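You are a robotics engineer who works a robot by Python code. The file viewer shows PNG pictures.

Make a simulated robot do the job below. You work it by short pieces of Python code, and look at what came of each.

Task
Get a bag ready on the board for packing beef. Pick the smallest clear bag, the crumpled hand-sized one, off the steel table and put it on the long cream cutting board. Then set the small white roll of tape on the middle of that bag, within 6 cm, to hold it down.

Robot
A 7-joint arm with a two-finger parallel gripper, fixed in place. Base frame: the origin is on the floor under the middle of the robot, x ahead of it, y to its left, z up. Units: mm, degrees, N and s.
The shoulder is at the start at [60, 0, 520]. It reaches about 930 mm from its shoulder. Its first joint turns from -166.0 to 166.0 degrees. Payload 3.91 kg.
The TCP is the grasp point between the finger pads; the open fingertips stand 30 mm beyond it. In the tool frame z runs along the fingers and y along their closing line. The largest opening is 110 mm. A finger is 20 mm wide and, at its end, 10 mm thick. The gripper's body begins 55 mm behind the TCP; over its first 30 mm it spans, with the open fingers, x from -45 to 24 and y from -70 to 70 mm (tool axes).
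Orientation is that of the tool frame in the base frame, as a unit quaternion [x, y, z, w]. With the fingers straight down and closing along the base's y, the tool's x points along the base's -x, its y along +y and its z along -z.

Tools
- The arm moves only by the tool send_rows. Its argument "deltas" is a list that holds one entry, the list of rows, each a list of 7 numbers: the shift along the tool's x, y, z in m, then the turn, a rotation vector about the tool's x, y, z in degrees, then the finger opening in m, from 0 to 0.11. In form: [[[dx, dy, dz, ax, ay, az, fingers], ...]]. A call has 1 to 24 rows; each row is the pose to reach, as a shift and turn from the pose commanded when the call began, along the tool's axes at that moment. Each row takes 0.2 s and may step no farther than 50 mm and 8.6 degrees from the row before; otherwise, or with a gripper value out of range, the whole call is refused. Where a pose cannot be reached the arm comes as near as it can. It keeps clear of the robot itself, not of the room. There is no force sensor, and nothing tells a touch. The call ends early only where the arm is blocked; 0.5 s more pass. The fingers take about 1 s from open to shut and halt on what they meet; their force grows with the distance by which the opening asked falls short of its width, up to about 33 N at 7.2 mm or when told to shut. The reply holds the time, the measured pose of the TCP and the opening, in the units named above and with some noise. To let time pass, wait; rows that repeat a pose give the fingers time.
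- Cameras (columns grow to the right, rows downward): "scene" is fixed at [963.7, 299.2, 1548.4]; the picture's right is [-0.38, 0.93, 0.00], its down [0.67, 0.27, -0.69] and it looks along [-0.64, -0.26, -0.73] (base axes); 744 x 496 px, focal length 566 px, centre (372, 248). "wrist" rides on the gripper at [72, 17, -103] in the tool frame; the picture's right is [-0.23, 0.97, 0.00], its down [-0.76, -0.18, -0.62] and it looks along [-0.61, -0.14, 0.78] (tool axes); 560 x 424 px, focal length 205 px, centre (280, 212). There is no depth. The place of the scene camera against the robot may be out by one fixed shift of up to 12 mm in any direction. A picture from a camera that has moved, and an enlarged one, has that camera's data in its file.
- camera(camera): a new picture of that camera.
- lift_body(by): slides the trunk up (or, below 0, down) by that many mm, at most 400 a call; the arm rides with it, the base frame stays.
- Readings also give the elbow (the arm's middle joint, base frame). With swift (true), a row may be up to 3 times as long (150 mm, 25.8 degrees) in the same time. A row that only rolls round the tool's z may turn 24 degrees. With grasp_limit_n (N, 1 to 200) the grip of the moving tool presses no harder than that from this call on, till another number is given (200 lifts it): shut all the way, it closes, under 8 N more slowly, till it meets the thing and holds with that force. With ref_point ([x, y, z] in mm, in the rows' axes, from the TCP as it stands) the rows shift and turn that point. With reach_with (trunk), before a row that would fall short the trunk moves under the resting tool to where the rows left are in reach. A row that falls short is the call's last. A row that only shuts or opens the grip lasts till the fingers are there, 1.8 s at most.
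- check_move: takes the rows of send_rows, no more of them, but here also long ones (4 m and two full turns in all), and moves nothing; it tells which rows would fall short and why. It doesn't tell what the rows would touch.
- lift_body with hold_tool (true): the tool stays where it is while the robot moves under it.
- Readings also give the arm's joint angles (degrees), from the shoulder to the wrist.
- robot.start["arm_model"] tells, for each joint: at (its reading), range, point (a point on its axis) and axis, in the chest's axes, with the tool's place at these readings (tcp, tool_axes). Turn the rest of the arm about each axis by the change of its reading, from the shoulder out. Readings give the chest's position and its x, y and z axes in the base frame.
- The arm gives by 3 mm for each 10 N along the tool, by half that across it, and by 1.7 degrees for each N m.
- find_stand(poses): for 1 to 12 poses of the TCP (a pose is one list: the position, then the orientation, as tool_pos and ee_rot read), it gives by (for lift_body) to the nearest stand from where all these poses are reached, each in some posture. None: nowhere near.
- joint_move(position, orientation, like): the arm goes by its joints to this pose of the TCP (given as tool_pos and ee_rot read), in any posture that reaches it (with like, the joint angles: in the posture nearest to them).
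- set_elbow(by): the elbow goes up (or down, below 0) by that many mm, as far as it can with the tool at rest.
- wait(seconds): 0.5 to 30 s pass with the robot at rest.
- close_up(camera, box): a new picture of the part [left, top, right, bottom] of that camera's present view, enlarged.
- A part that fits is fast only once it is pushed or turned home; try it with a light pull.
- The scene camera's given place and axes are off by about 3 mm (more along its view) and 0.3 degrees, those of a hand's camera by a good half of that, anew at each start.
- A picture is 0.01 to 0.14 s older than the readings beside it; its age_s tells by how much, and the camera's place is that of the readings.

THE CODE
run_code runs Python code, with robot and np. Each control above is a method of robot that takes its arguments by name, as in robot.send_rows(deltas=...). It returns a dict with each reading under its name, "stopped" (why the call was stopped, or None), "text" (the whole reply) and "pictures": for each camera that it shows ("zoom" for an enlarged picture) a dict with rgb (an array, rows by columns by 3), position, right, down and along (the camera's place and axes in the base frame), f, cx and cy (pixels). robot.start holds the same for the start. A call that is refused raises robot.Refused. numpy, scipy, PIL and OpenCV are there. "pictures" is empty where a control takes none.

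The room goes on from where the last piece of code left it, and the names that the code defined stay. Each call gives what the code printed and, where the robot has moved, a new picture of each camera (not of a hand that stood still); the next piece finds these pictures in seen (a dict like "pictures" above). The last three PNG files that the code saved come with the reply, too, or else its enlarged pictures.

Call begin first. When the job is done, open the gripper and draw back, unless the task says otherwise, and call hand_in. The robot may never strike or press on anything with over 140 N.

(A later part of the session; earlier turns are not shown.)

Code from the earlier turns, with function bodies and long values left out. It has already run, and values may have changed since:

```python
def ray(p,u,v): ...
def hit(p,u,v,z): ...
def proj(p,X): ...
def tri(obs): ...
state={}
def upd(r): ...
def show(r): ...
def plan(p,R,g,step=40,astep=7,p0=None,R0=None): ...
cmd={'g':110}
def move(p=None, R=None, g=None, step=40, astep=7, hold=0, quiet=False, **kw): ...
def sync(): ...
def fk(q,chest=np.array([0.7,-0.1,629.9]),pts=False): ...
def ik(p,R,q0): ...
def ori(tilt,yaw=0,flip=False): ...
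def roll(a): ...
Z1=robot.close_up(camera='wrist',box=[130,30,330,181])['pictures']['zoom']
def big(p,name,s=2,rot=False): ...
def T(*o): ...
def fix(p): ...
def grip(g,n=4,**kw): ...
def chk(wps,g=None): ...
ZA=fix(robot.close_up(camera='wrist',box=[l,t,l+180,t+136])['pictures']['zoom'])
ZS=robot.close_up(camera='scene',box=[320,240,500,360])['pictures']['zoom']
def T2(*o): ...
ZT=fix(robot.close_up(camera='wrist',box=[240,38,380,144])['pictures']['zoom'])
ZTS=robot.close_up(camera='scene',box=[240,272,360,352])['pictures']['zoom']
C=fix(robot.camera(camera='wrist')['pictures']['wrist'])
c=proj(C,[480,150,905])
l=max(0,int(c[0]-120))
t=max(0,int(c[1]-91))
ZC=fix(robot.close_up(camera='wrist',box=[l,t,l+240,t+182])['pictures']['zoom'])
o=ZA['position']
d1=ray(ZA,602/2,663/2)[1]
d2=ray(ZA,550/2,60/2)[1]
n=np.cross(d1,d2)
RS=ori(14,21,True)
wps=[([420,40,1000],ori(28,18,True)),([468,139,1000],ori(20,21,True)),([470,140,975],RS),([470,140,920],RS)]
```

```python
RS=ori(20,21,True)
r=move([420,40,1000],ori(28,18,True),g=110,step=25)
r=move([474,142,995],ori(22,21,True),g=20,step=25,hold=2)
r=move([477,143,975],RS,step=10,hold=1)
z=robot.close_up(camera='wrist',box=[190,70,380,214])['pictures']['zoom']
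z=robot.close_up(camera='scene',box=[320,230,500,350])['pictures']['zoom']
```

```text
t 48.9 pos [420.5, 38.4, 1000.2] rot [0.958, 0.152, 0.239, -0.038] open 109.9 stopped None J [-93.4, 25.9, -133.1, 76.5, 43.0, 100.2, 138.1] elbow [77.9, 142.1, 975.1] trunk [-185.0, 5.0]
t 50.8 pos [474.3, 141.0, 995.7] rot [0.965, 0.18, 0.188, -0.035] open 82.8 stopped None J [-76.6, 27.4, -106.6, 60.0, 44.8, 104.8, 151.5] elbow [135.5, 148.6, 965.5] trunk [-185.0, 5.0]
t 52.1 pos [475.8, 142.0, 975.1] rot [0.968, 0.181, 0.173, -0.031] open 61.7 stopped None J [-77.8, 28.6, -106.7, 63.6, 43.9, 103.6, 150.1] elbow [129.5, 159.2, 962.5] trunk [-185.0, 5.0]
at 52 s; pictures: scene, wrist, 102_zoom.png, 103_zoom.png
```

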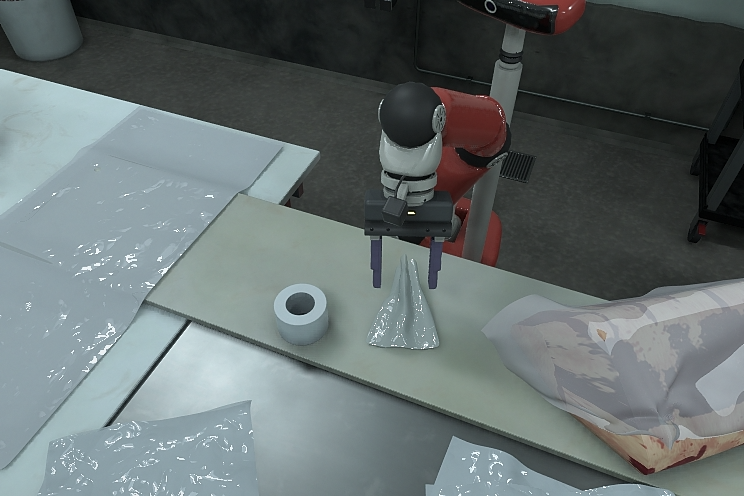

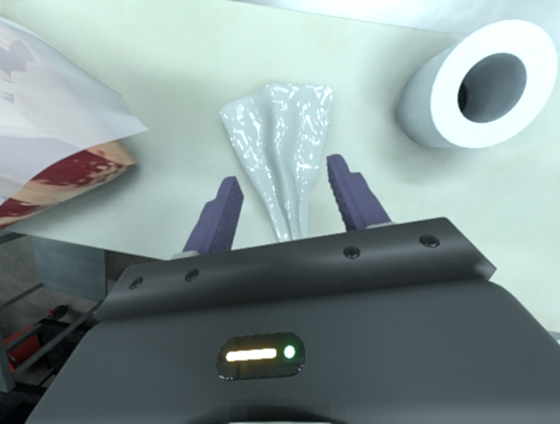

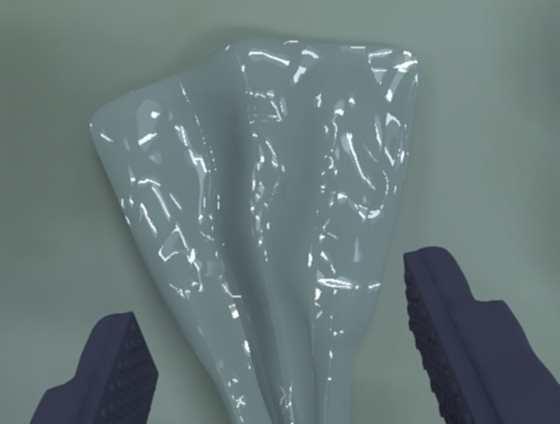

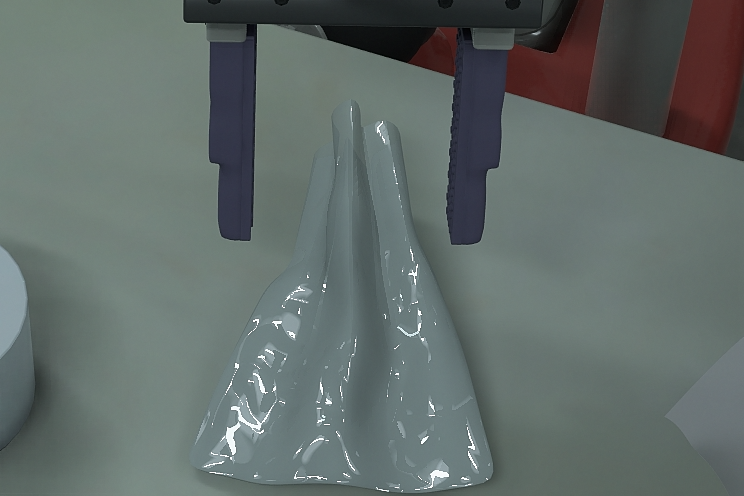

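```python
grip(20,n=1,grasp_limit_n=200)
r=move([477,143.5,940],RS,step=8,hold=1)
z=robot.close_up(camera='wrist',box=[190,50,380,214])['pictures']['zoom']
z=robot.close_up(camera='scene',box=[320,240,500,360])['pictures']['zoom']
```

```text
t 54.9 pos [475.9, 141.3, 976.0] rot [0.967, 0.181, 0.174, -0.033] open 19.6 stopped None J [-78.2, 28.5, -107.0, 63.8, 43.9, 103.5, 150.2] elbow [131.3, 159.7, 958.6] trunk [-185.0, 5.0]
t 56.1 pos [474.7, 142.5, 940.6] rot [0.967, 0.181, 0.174, -0.033] open 19.6 stopped None J [-84.5, 30.4, -111.0, 73.5, 43.6, 97.9, 147.0] elbow [111.4, 173.5, 960.2] trunk [-185.0, 5.0]
at 56 s; pictures: scene, wrist, 107_zoom.png, 108_zoom.png
```

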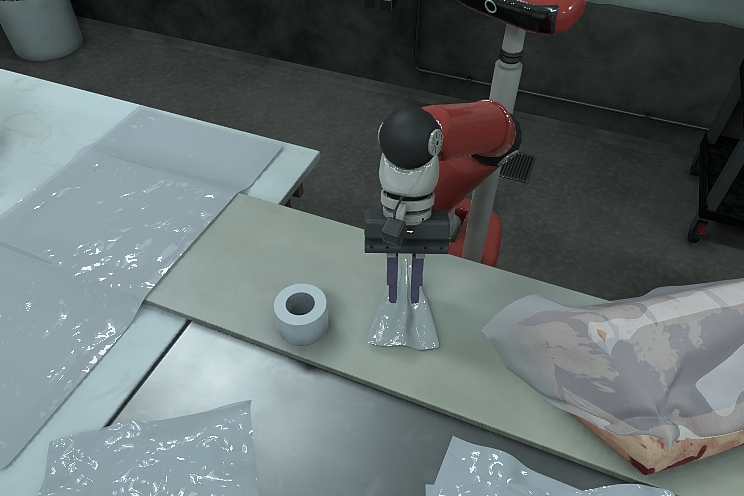

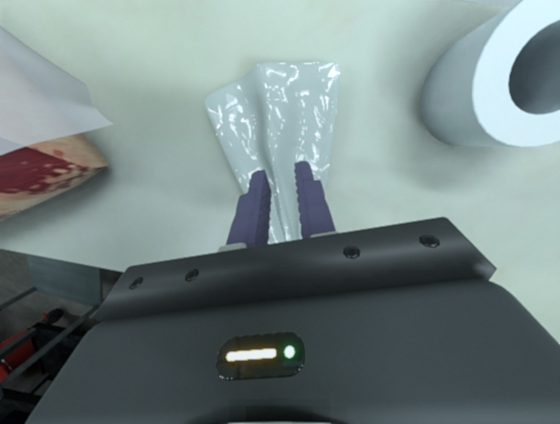

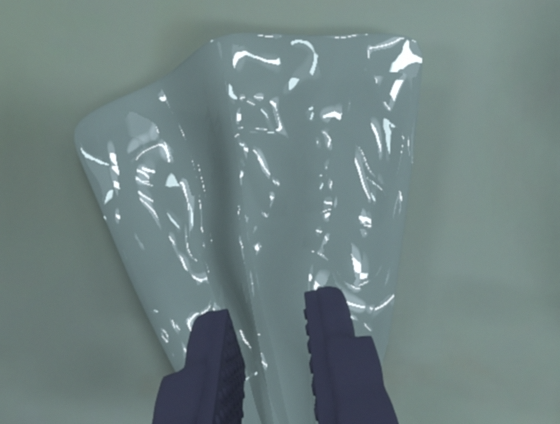

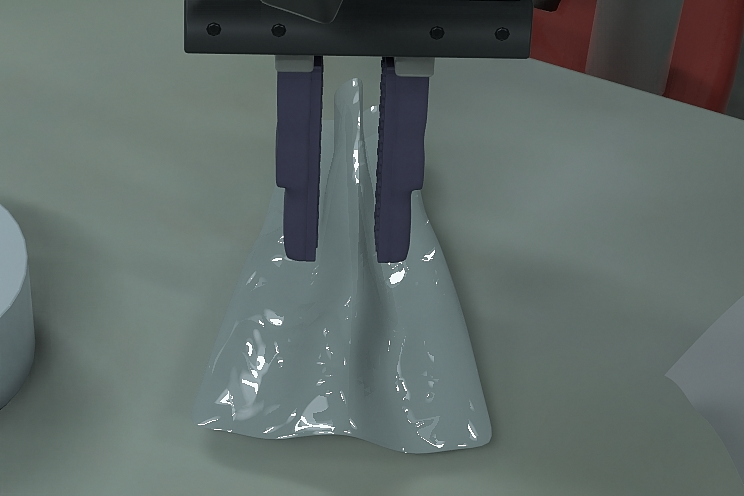

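```python
r=move([477,143.5,927],RS,step=5,hold=1)
r=move([477,143.5,922],RS,step=3,hold=1)
z=robot.close_up(camera='wrist',box=[190,40,380,214])['pictures']['zoom']
z=robot.close_up(camera='scene',box=[320,240,500,360])['pictures']['zoom']
```

```text
t 57.3 pos [476.4, 142.0, 926.7] rot [0.967, 0.181, 0.174, -0.033] open 19.6 stopped None J [-86.0, 31.2, -111.9, 76.6, 43.8, 96.0, 146.0] elbow [110.1, 178.6, 959.1] trunk [-185.0, 5.0]
t 57.9 pos [475.6, 143.1, 922.3] rot [0.967, 0.181, 0.175, -0.032] open 19.6 stopped None J [-86.5, 31.5, -112.1, 77.7, 43.9, 95.2, 145.6] elbow [106.7, 180.4, 958.9] trunk [-185.0, 5.0]
at 58 s; pictures: scene, wrist, 112_zoom.png, 113_zoom.png
```

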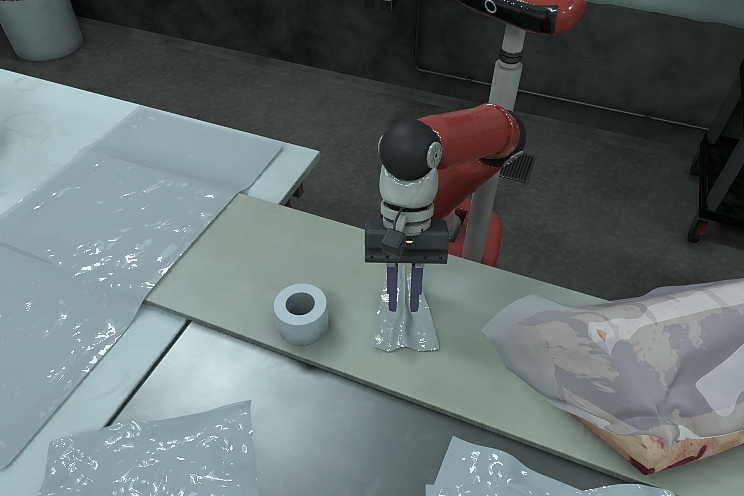

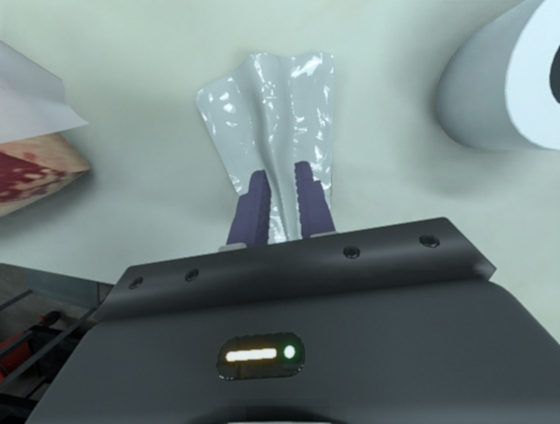

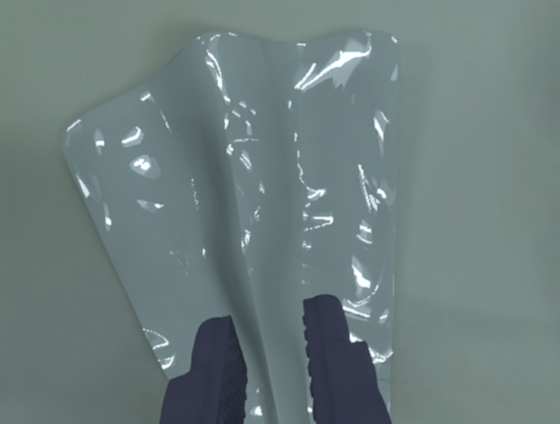

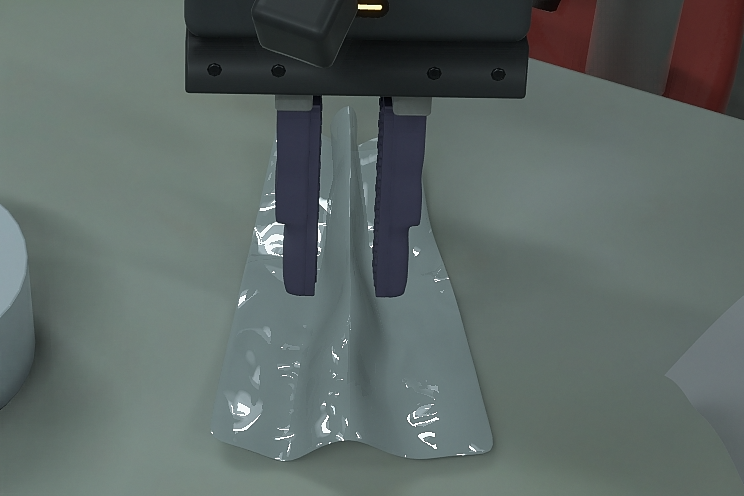

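```python
r=move([477,143.5,920],RS,step=3,hold=1)
grip(42,n=5)
z=robot.close_up(camera='wrist',box=[170,40,400,214])['pictures']['zoom']
z=robot.close_up(camera='scene',box=[320,240,500,360])['pictures']['zoom']
```

```text
t 58.5 pos [475.0, 143.5, 921.1] rot [0.967, 0.181, 0.175, -0.032] open 19.6 stopped None J [-87.0, 31.6, -112.5, 78.2, 43.9, 95.0, 145.5] elbow [104.3, 183.5, 957.8] trunk [-185.0, 5.0]
t 65.1 pos [475.4, 143.8, 921.2] rot [0.968, 0.181, 0.171, -0.033] open 42.4 stopped None J [-86.3, 31.5, -111.8, 77.6, 43.8, 95.6, 145.8] elbow [105.8, 182.0, 956.4] trunk [-185.0, 5.0]
at 65 s; pictures: scene, wrist, 117_zoom.png, 118_zoom.png
```

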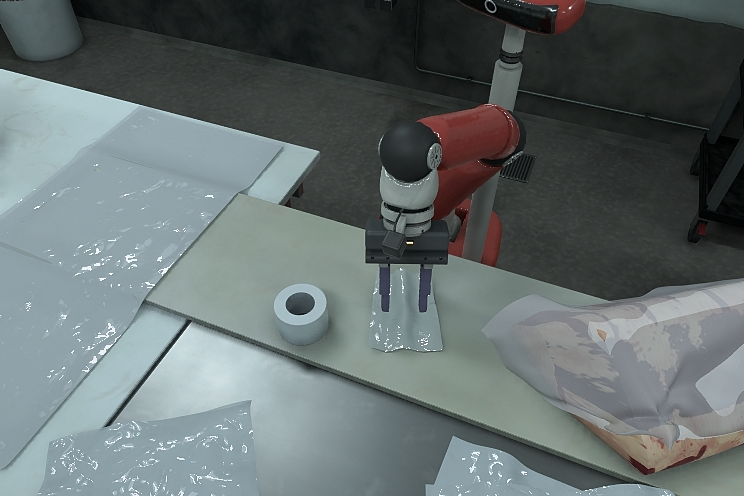

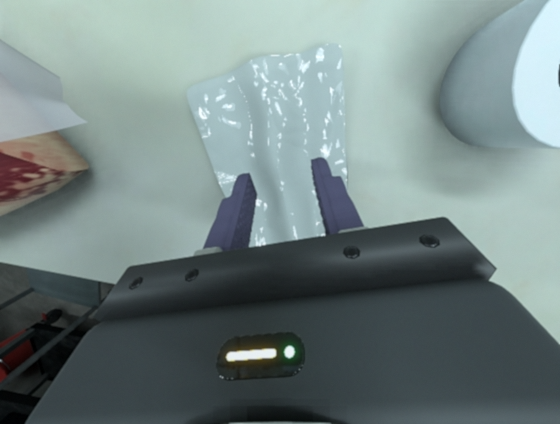

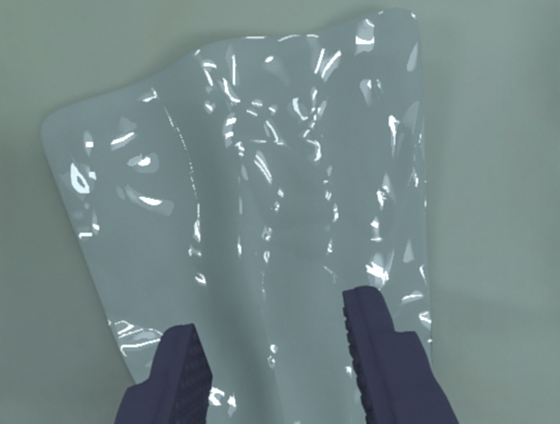

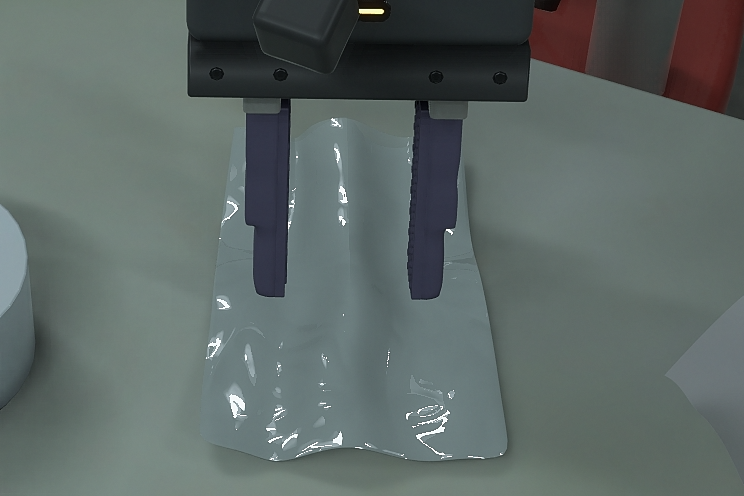

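```python
grip(49,n=1)
z=robot.close_up(camera='scene',box=[320,240,500,360])['pictures']['zoom']
r=move([474,142,945],RS,step=8)
r=move([455,130,1000],ori(28,21,True),step=20,hold=1)
ZS2=robot.close_up(camera='scene',box=[320,240,500,360])['pictures']['zoom']
A2=fix(robot.camera(camera='wrist')['pictures']['wrist'])
c=proj(A2,[485,150,895]); l=int(c[0]-100); t=int(c[1]-80)
ZA2=fix(robot.close_up(camera='wrist',box=[l,t,l+200,t+151])['pictures']['zoom'])
```

```text
t 66.1 pos [475.3, 143.7, 921.0] rot [0.968, 0.181, 0.173, -0.032] open 48.4 stopped None J [-86.6, 31.6, -112.2, 77.9, 43.8, 95.3, 145.6] elbow [105.4, 181.8, 957.8] trunk [-185.0, 5.0]
t 67.4 pos [471.5, 142.3, 945.8] rot [0.968, 0.18, 0.172, -0.032] open 48.5 stopped None J [-84.6, 30.1, -111.3, 72.8, 43.3, 98.7, 147.4] elbow [110.4, 171.4, 959.9] trunk [-185.0, 5.0]
t 68.5 pos [452.9, 130.3, 1001.7] rot [0.953, 0.178, 0.239, -0.045] open 48.5 stopped None J [-90.0, 27.1, -119.3, 68.8, 45.1, 98.7, 148.4] elbow [91.8, 155.9, 973.0] trunk [-185.0, 5.0]
at 69 s; pictures: scene, wrist, 121_zoom.png, 124_zoom.png, 126_zoom.png
```

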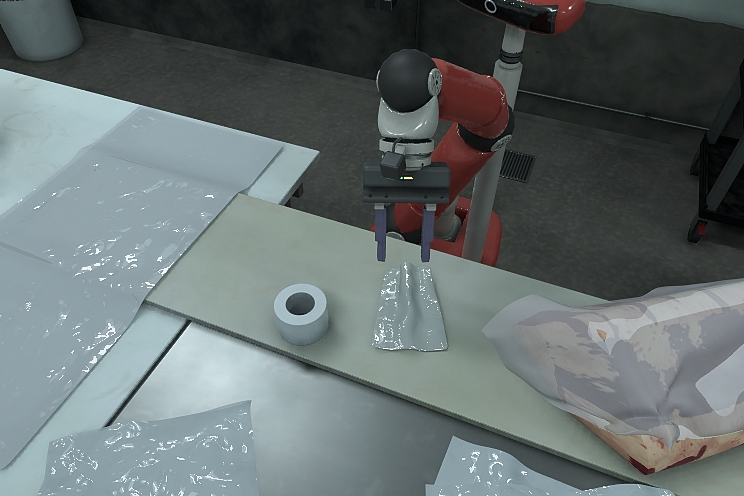

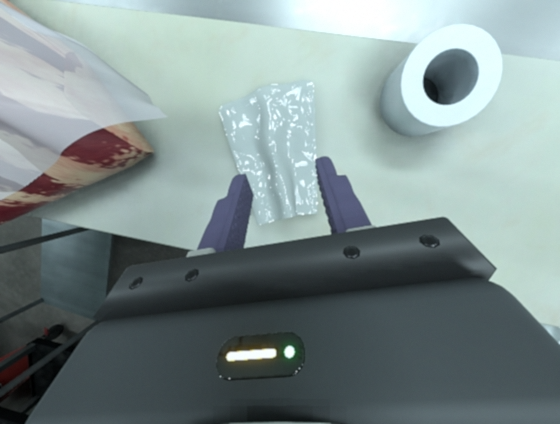

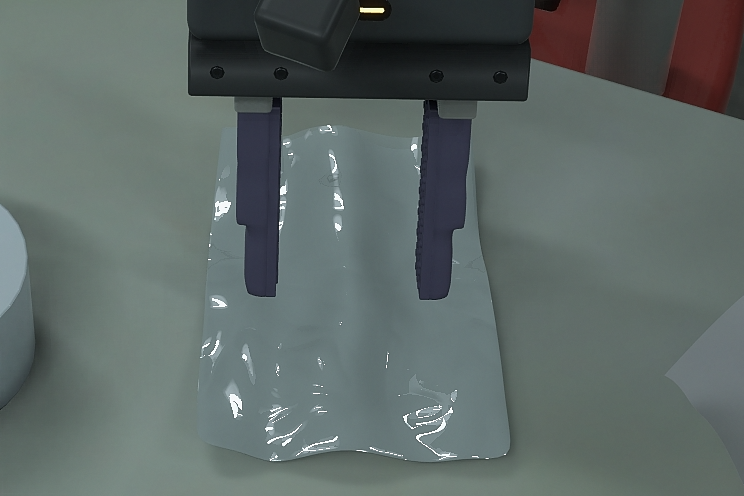

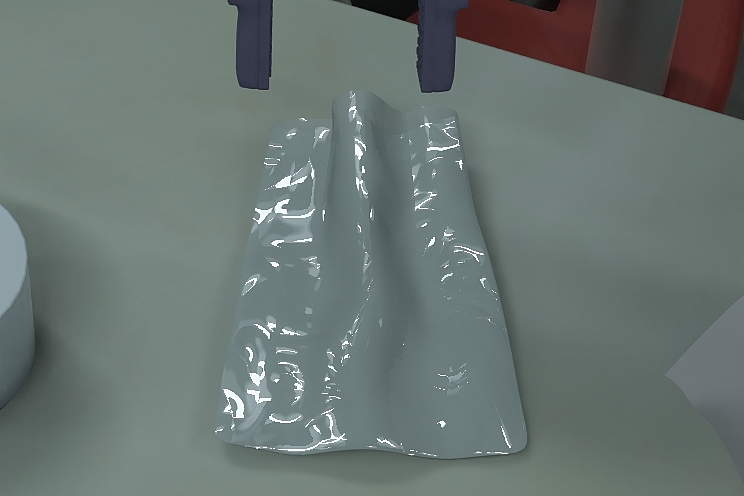

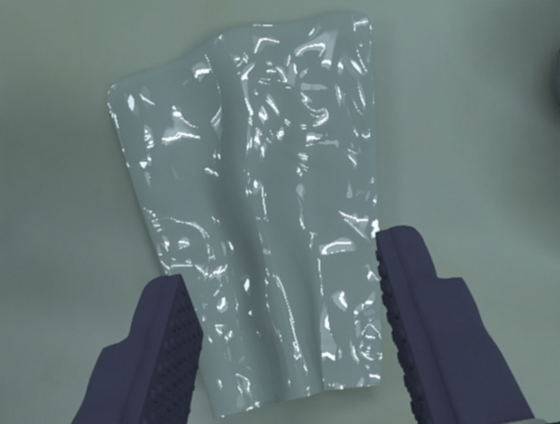

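```python
cs=[T2((ZA2,370,14,1),(ZS2,216,438,1))[0],T2((ZA2,107,90,1),(ZS2,526,449,1))[0],T2((ZA2,381,385,1),(ZS2,273,120,1))[0],T2((ZA2,222,418,1),(ZS2,457,110,1))[0]]
print(cs,np.mean(cs,0)); BC=np.mean(cs,0)
print('ridge near',T2((ZA2,292,398,1),(ZS2,356,90,1)))
RT=ori(20,21,True); h=np.array([np.cos(np.radians(21)),np.sin(np.radians(21)),0])
TC=np.array([561.5,25,0]); G=TC-5.5*h+[1.5,0,936]
zt=RT.apply([0,0,1])
wps=[([510,40,1010],ori(26,21,True)),(G-55*zt,RT),(G,RT)]
t=chk(wps,110)
if t.startswith('every'):
    r=move(*wps[0],g=110,step=25); r=move(*wps[1],step=15,hold=1)
    z=robot.close_up(camera='wrist',box=[160,60,420,257])['pictures']['zoom']
    z=robot.close_up(camera='scene',box=[210,230,400,357])['pictures']['zoom']
```

```text
[array([562.1, 132.4, 896.2]), array([524.8, 228.7, 891. ]), array([431.2, 102.1, 904. ]), array([405. , 162.7, 906. ])] [480.8 156.5 899.3]
ridge near (array([425.3, 132.7, 926.8]), [array([-1.4,  0.4]), array([-1.6,  0.1])])
every row is in reach
t 70.0 pos [507.8, 39.9, 1011.7] rot [0.957, 0.181, 0.224, -0.041] open 109.9 stopped None J [-57.1, 21.5, -94.2, 55.6, 44.4, 102.8, 143.6] elbow [164.8, 93.5, 980.4] trunk [-185.0, 5.0]
t 71.7 pos [538.0, 16.2, 988.0] rot [0.968, 0.182, 0.171, -0.032] open 109.9 stopped None J [-39.2, 26.9, -84.2, 48.1, 48.1, 109.0, 141.3] elbow [215.5, 81.5, 962.3] trunk [-185.0, 5.0]
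at 72 s; pictures: scene, wrist, 131_zoom.png, 132_zoom.png
```

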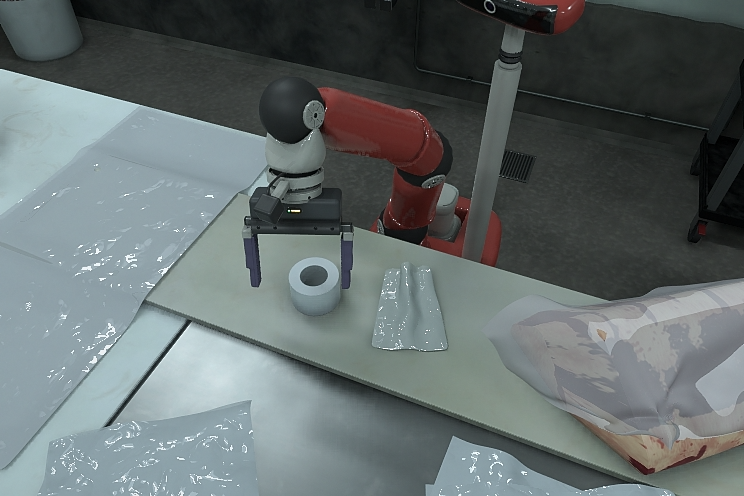

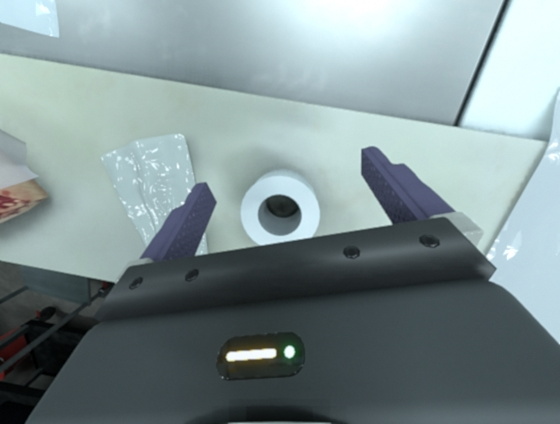

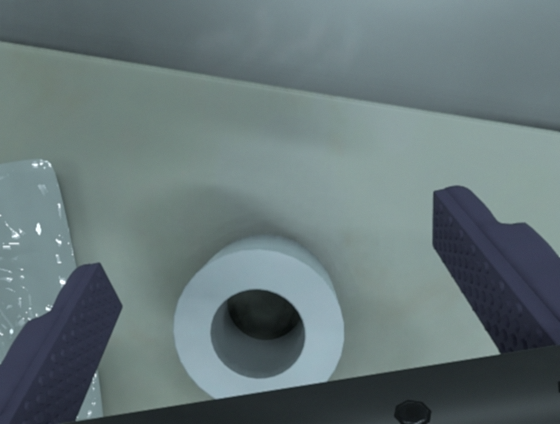

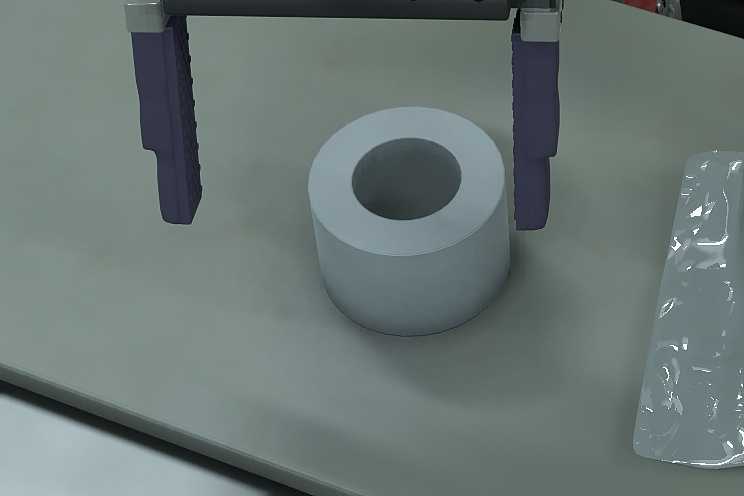

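```python
def tapeviews():
    w=fix(robot.close_up(camera='wrist',box=[210,150,350,256])['pictures']['zoom'])
    s=robot.close_up(camera='scene',box=[255,245,375,325])['pictures']['zoom']
    return w,s
w0,s0=tapeviews()
robot.wait(seconds=2)
w1,s1=tapeviews()
print(np.abs(s0['rgb'].astype(float)-s1['rgb']).mean(), np.abs(w0['rgb'].astype(float)-w1['rgb']).mean())
big(w1,'w1.png');big(s0,'s0.png',1);big(s1,'s1.png',1)
```

```text
1.0266459634061742 1.1334372192273137
at 74 s; pictures: scene, wrist, w1.png, s0.png, s1.png
```

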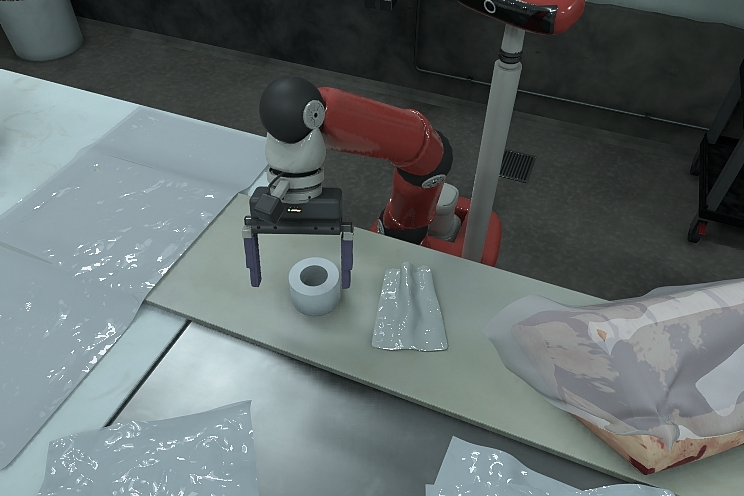

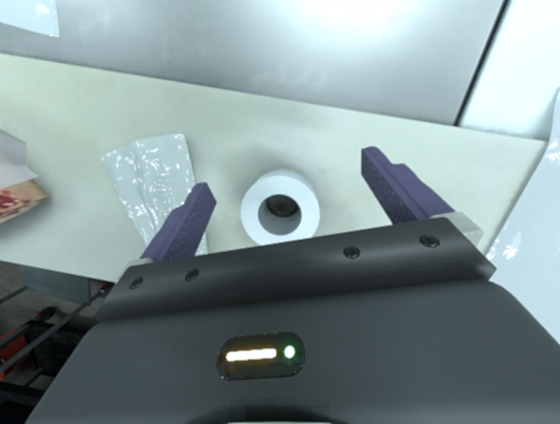

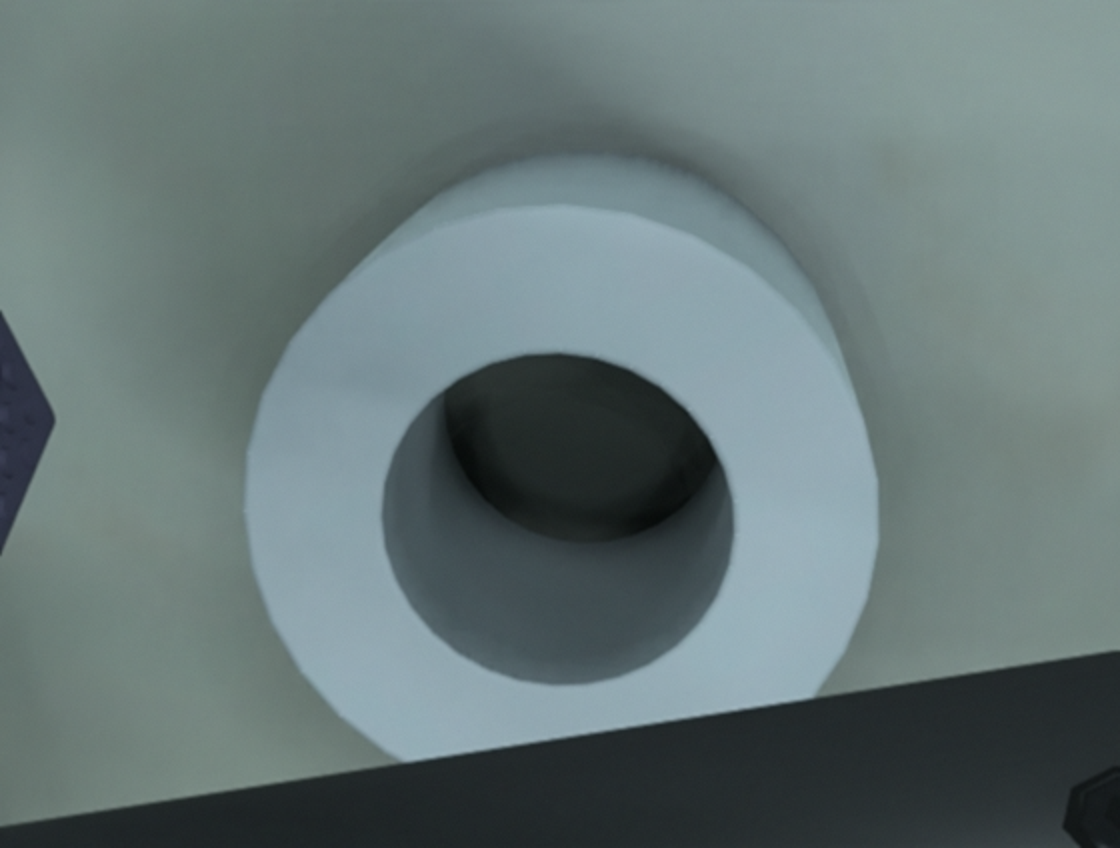

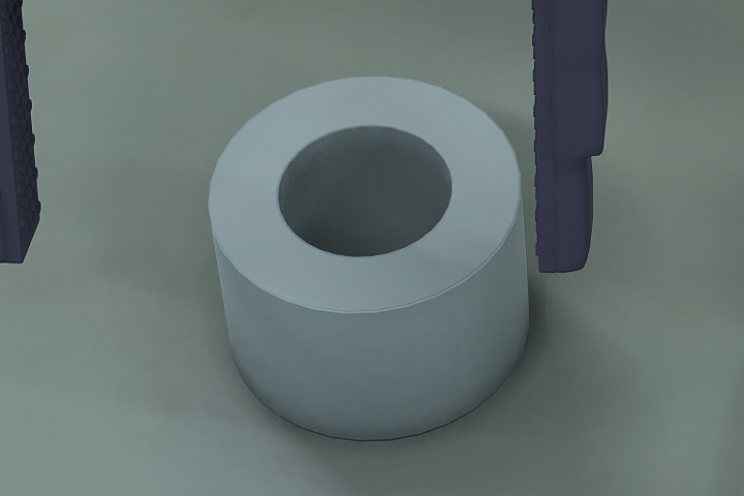

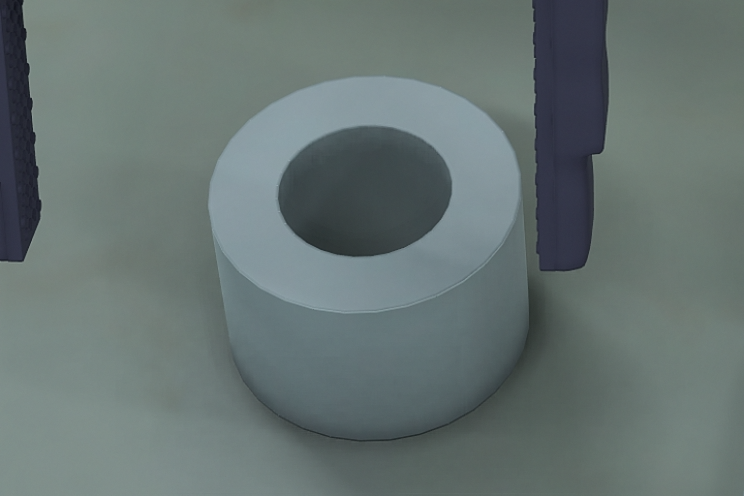

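```python
X,res=T2((w1,558,519,2),(s1,364.5,191.5,1)); print(X,res,hit(w1,279,259.5,937),hit(s1,364.5,191.5,937), hit(ZTS,373.5,198,937))
TC=np.r_[hit(w1,279,259.5,937)[:2],0]
G=TC-5.5*h+[1.5,0.5,936]; print(G)
wps=[(G+[-5,-2,50],RT),(G,RT)]
t=chk(wps,110)
if t.startswith('every'):
    r=move(*wps[0],g=110,step=15,hold=1)
    z=robot.close_up(camera='wrist',box=[160,60,420,257])['pictures']['zoom']
    z=robot.close_up(camera='scene',box=[220,210,410,337])['pictures']['zoom']
```

```text
[505.9  19.2 929.5] [array([-7.8,  7.5]), array([-9.5,  6. ])] [510.9  17.4 937. ] [509.   23.7 937. ] [561.1  28.9 937. ]
[507.3  15.9 936. ]
every row is in reach
t 74.8 pos [501.7, 15.2, 985.8] rot [0.968, 0.182, 0.172, -0.031] open 109.9 stopped None J [-55.1, 21.7, -92.6, 58.9, 40.0, 104.7, 139.8] elbow [167.8, 92.7, 977.9] trunk [-185.0, 5.0]
at 75 s; pictures: scene, wrist, 142_zoom.png, 143_zoom.png
```

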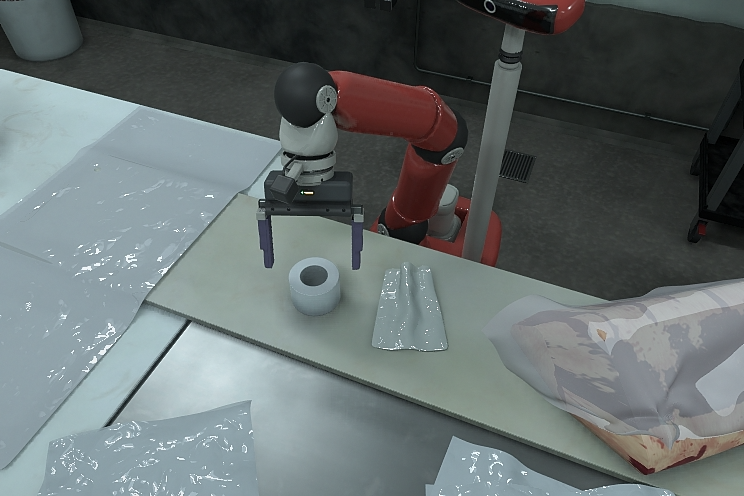

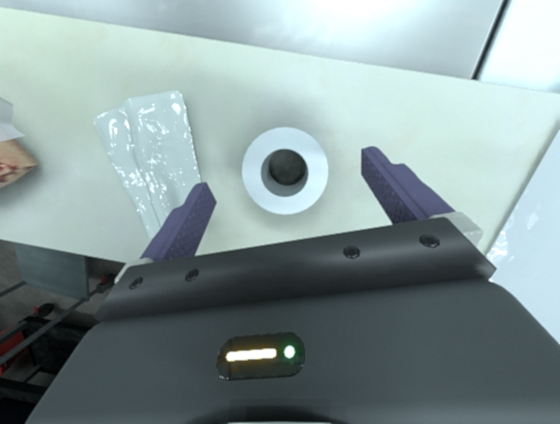

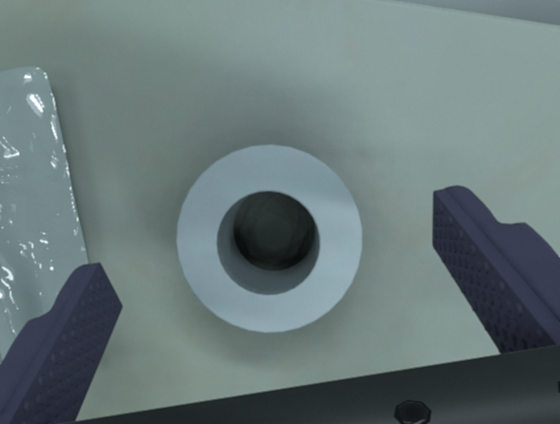

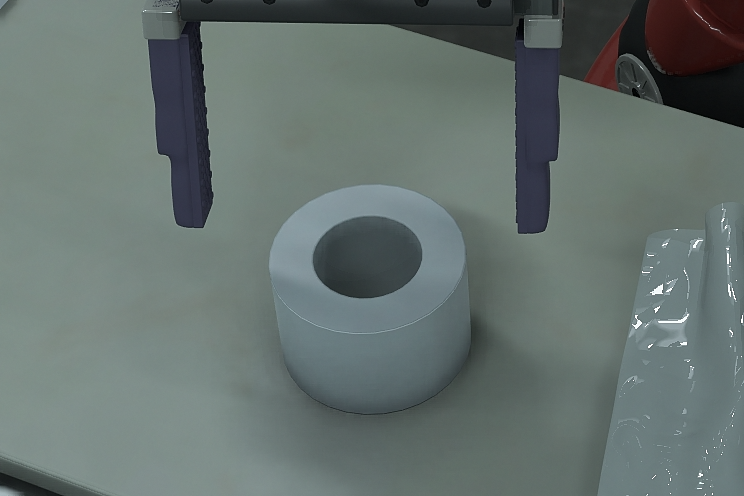

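```python
w=fix(seen['wrist']); c=hit(w,284.8,172.5,937); print(c, np.linalg.norm(hit(w,242,170,937)-hit(w,328,170,937)))
TC=np.r_[(c[:2]+TC[:2])/2,0]+[0,1,0]
G=TC-5.5*h+[1.5,0.5,936]; print(G)
r=move(G,RT,step=12,hold=1)
z=robot.close_up(camera='scene',box=[220,220,410,347])['pictures']['zoom']
```

```text
[512.2  18.2 937. ] 70.30702299271738
[507.9  17.3 936. ]
t 76.2 pos [505.4, 18.5, 936.4] rot [0.968, 0.182, 0.172, -0.032] open 109.9 stopped None J [-66.4, 21.9, -98.7, 72.0, 37.6, 95.3, 137.2] elbow [148.2, 110.4, 978.4] trunk [-185.0, 5.0]
at 76 s; pictures: scene, wrist, 146_zoom.png
```

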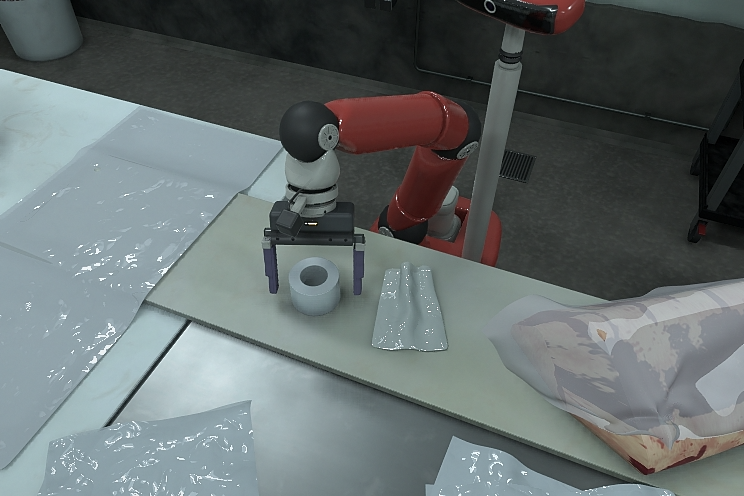

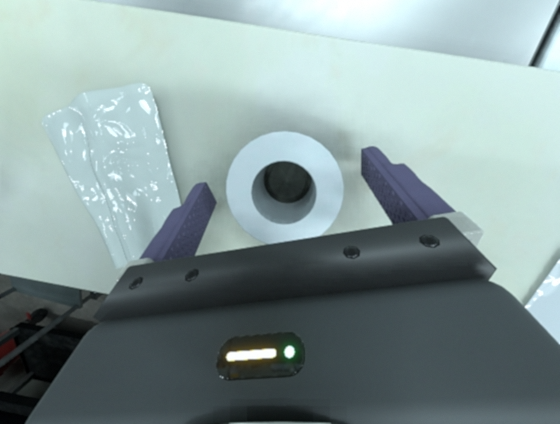

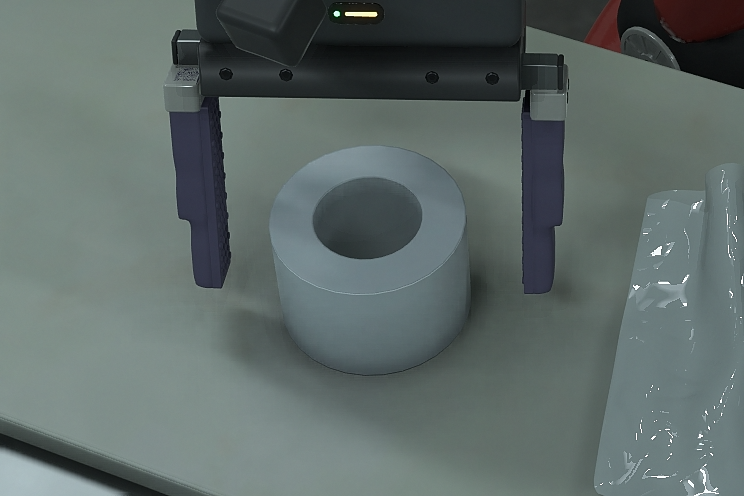

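```python
r=grip(0,n=1,grasp_limit_n=20)
z=robot.close_up(camera='scene',box=[220,220,410,347])['pictures']['zoom']
if 60<r['opening']<80:
    r=move(G+[-6,3,55],RT,step=12,hold=1)
    z=robot.close_up(camera='scene',box=[220,200,410,327])['pictures']['zoom']
```

```text
t 78.5 pos [504.9, 19.0, 936.9] rot [0.968, 0.182, 0.172, -0.032] open 70.8 stopped None J [-66.5, 21.9, -98.8, 72.0, 37.5, 95.4, 137.4] elbow [148.2, 110.4, 978.4] trunk [-185.0, 5.0]
t 80.2 pos [500.5, 20.0, 991.7] rot [0.968, 0.182, 0.171, -0.033] open 70.8 stopped None J [-54.4, 21.4, -91.2, 57.0, 39.8, 105.7, 141.3] elbow [168.0, 89.0, 979.4] trunk [-185.0, 5.0]
at 80 s; pictures: scene, wrist, 149_zoom.png, 151_zoom.png
```

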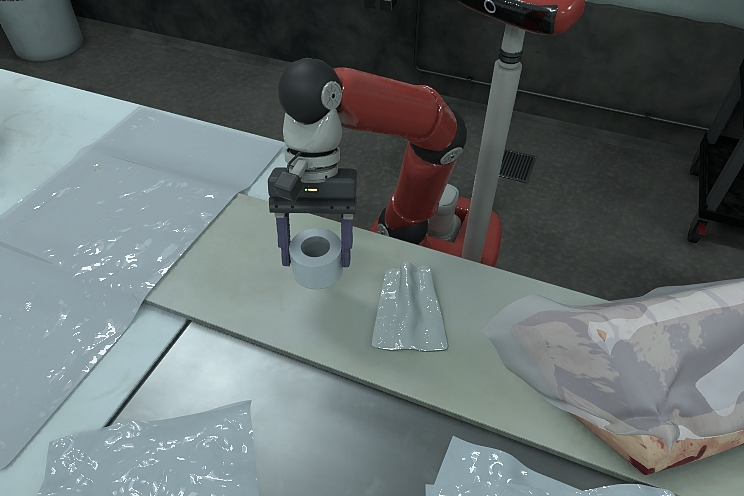

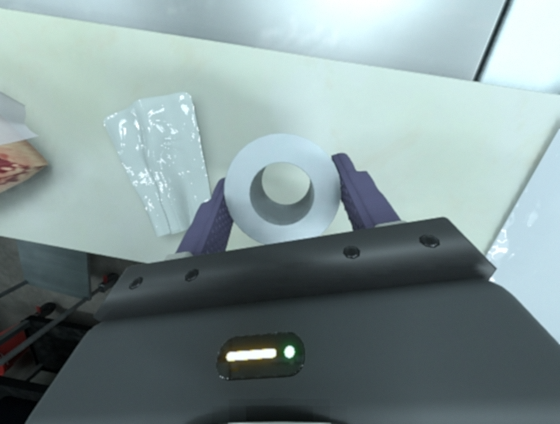

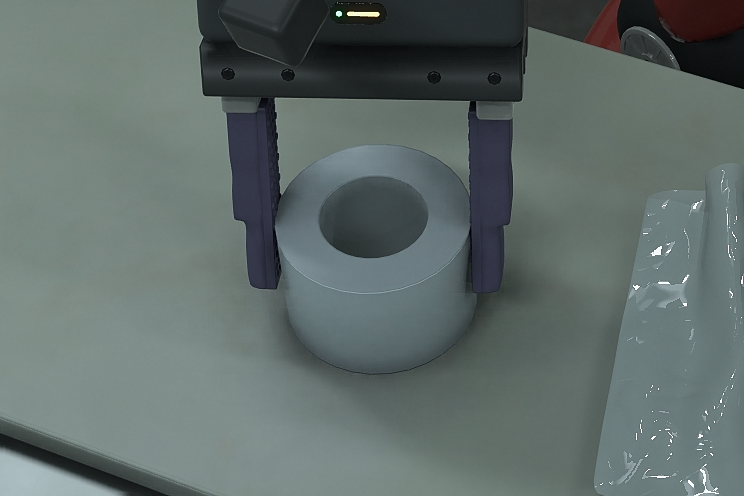

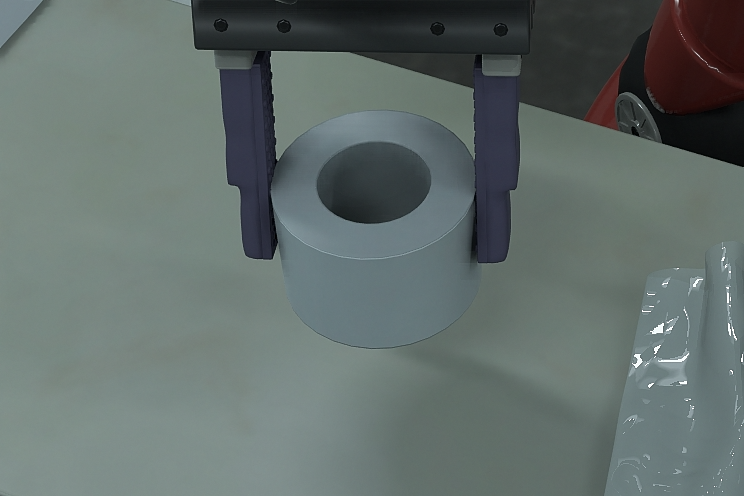

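```python
P=np.array([487,157.5,0])-5.5*h+[1.5,0.5,936]
wps=[(P+[0,0,55],RT),(P+[0,0,25],RT),(P,RT)]
t=chk(wps,0)
if t.startswith('every'):
    r=move(*wps[0],step=20); 
    z=robot.close_up(camera='scene',box=[310,220,510,365])['pictures']['zoom']
    r=move(*wps[1],step=8,hold=1)
    z=robot.close_up(camera='scene',box=[320,240,500,360])['pictures']['zoom']
```

```text
every row is in reach
t 82.1 pos [481.4, 154.6, 992.0] rot [0.968, 0.182, 0.171, -0.032] open 70.8 stopped None J [-73.3, 26.0, -98.0, 56.4, 41.1, 105.0, 155.7] elbow [143.5, 142.0, 969.2] trunk [-185.0, 5.0]
t 83.2 pos [481.2, 155.7, 961.8] rot [0.968, 0.182, 0.171, -0.032] open 70.8 stopped None J [-81.0, 26.6, -102.4, 65.7, 39.4, 99.2, 153.6] elbow [121.3, 153.6, 970.0] trunk [-185.0, 5.0]
at 83 s; pictures: scene, wrist, 155_zoom.png, 157_zoom.png
```

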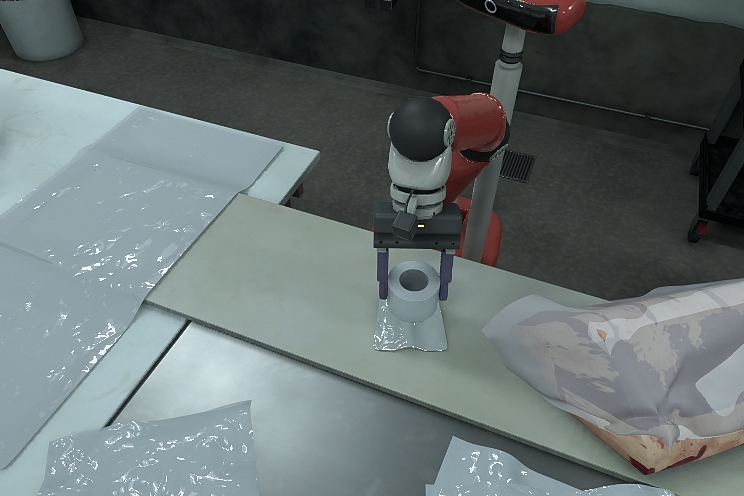

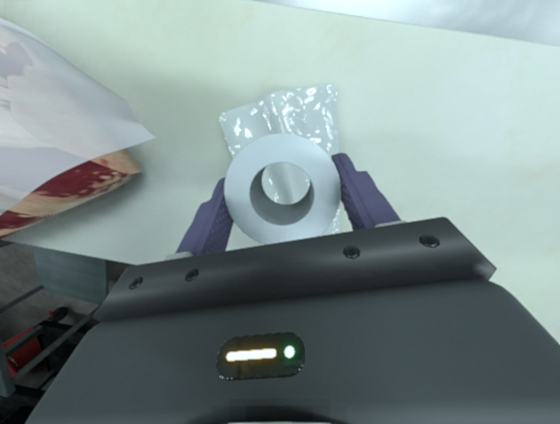

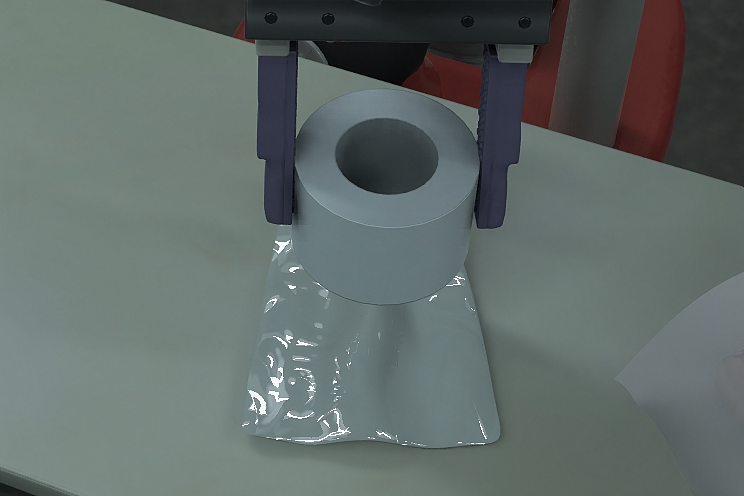

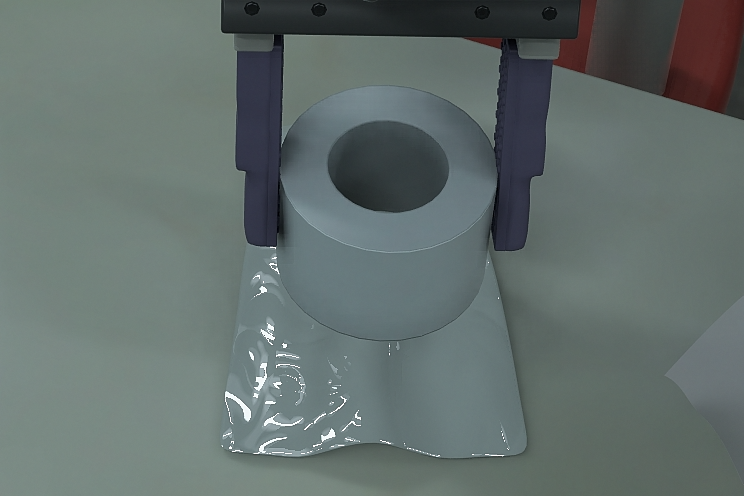

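```python
r=move(P+[0,0,8],RT,step=4,hold=1)
r=move(P+[0,0,3],RT,step=2,hold=2)
print(P)
z=robot.close_up(camera='scene',box=[320,245,500,365])['pictures']['zoom']
```

```text
t 84.5 pos [480.8, 156.3, 945.6] rot [0.968, 0.182, 0.172, -0.033] open 70.8 stopped None J [-84.2, 27.2, -104.3, 70.3, 39.2, 96.3, 152.4] elbow [114.6, 158.3, 967.1] trunk [-185.0, 5.0]
t 85.6 pos [480.9, 155.9, 940.6] rot [0.968, 0.18, 0.171, -0.031] open 70.8 stopped None J [-85.0, 27.3, -104.8, 71.4, 39.1, 95.6, 152.1] elbow [110.0, 160.2, 966.5] trunk [-185.0, 5.0]
[483.4 156.  936. ]
at 86 s; pictures: scene, wrist, 161_zoom.png
```

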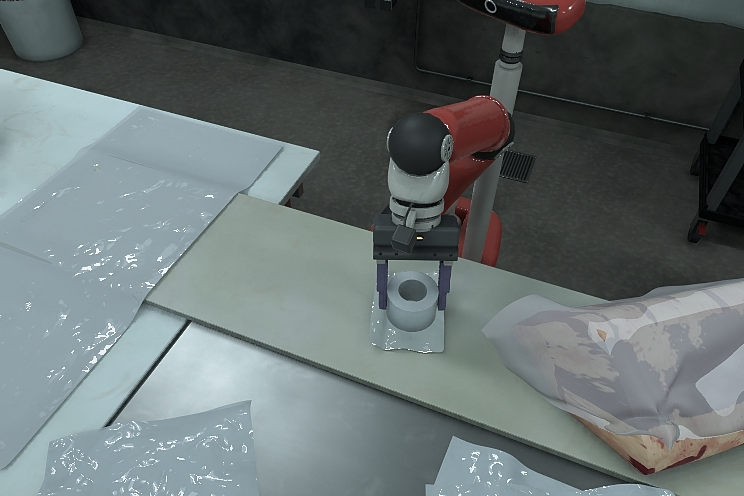

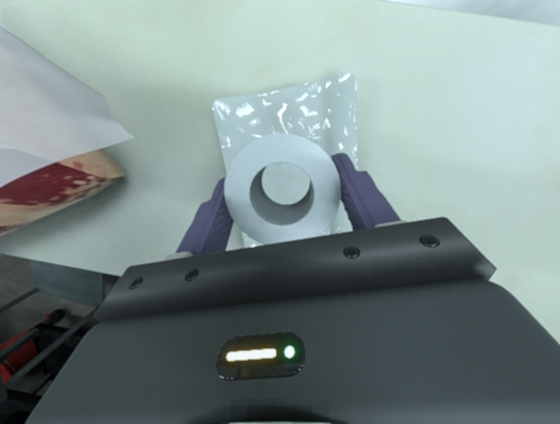

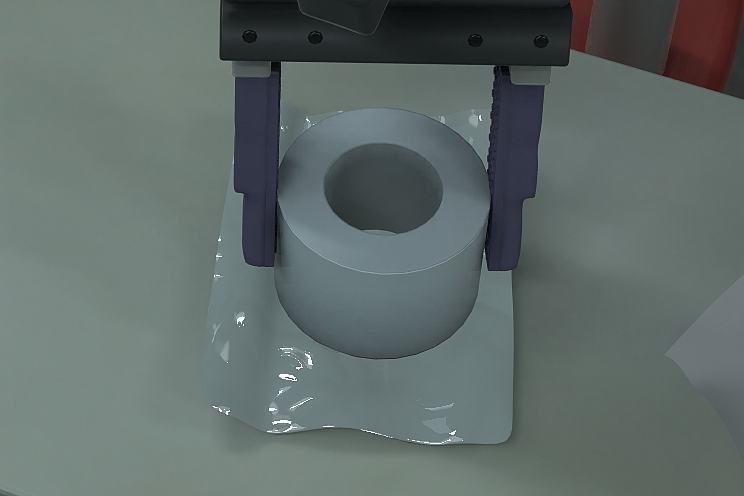

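```python
r=move(P+[0,0,1],RT,step=2,hold=1)
cmd['g']=70
r=grip(100,n=2)
z=robot.close_up(camera='scene',box=[320,245,500,365])['pictures']['zoom']
```

```text
t 86.2 pos [482.0, 155.6, 938.1] rot [0.968, 0.18, 0.171, -0.031] open 70.8 stopped None J [-85.3, 27.4, -105.0, 72.0, 39.1, 95.2, 151.8] elbow [111.9, 160.1, 968.1] trunk [-185.0, 5.0]
t 87.6 pos [480.7, 157.5, 937.5] rot [0.968, 0.18, 0.172, -0.031] open 99.7 stopped None J [-85.6, 27.5, -105.3, 72.2, 39.1, 94.9, 151.8] elbow [109.4, 161.4, 965.2] trunk [-185.0, 5.0]
at 88 s; pictures: scene, wrist, 165_zoom.png
```

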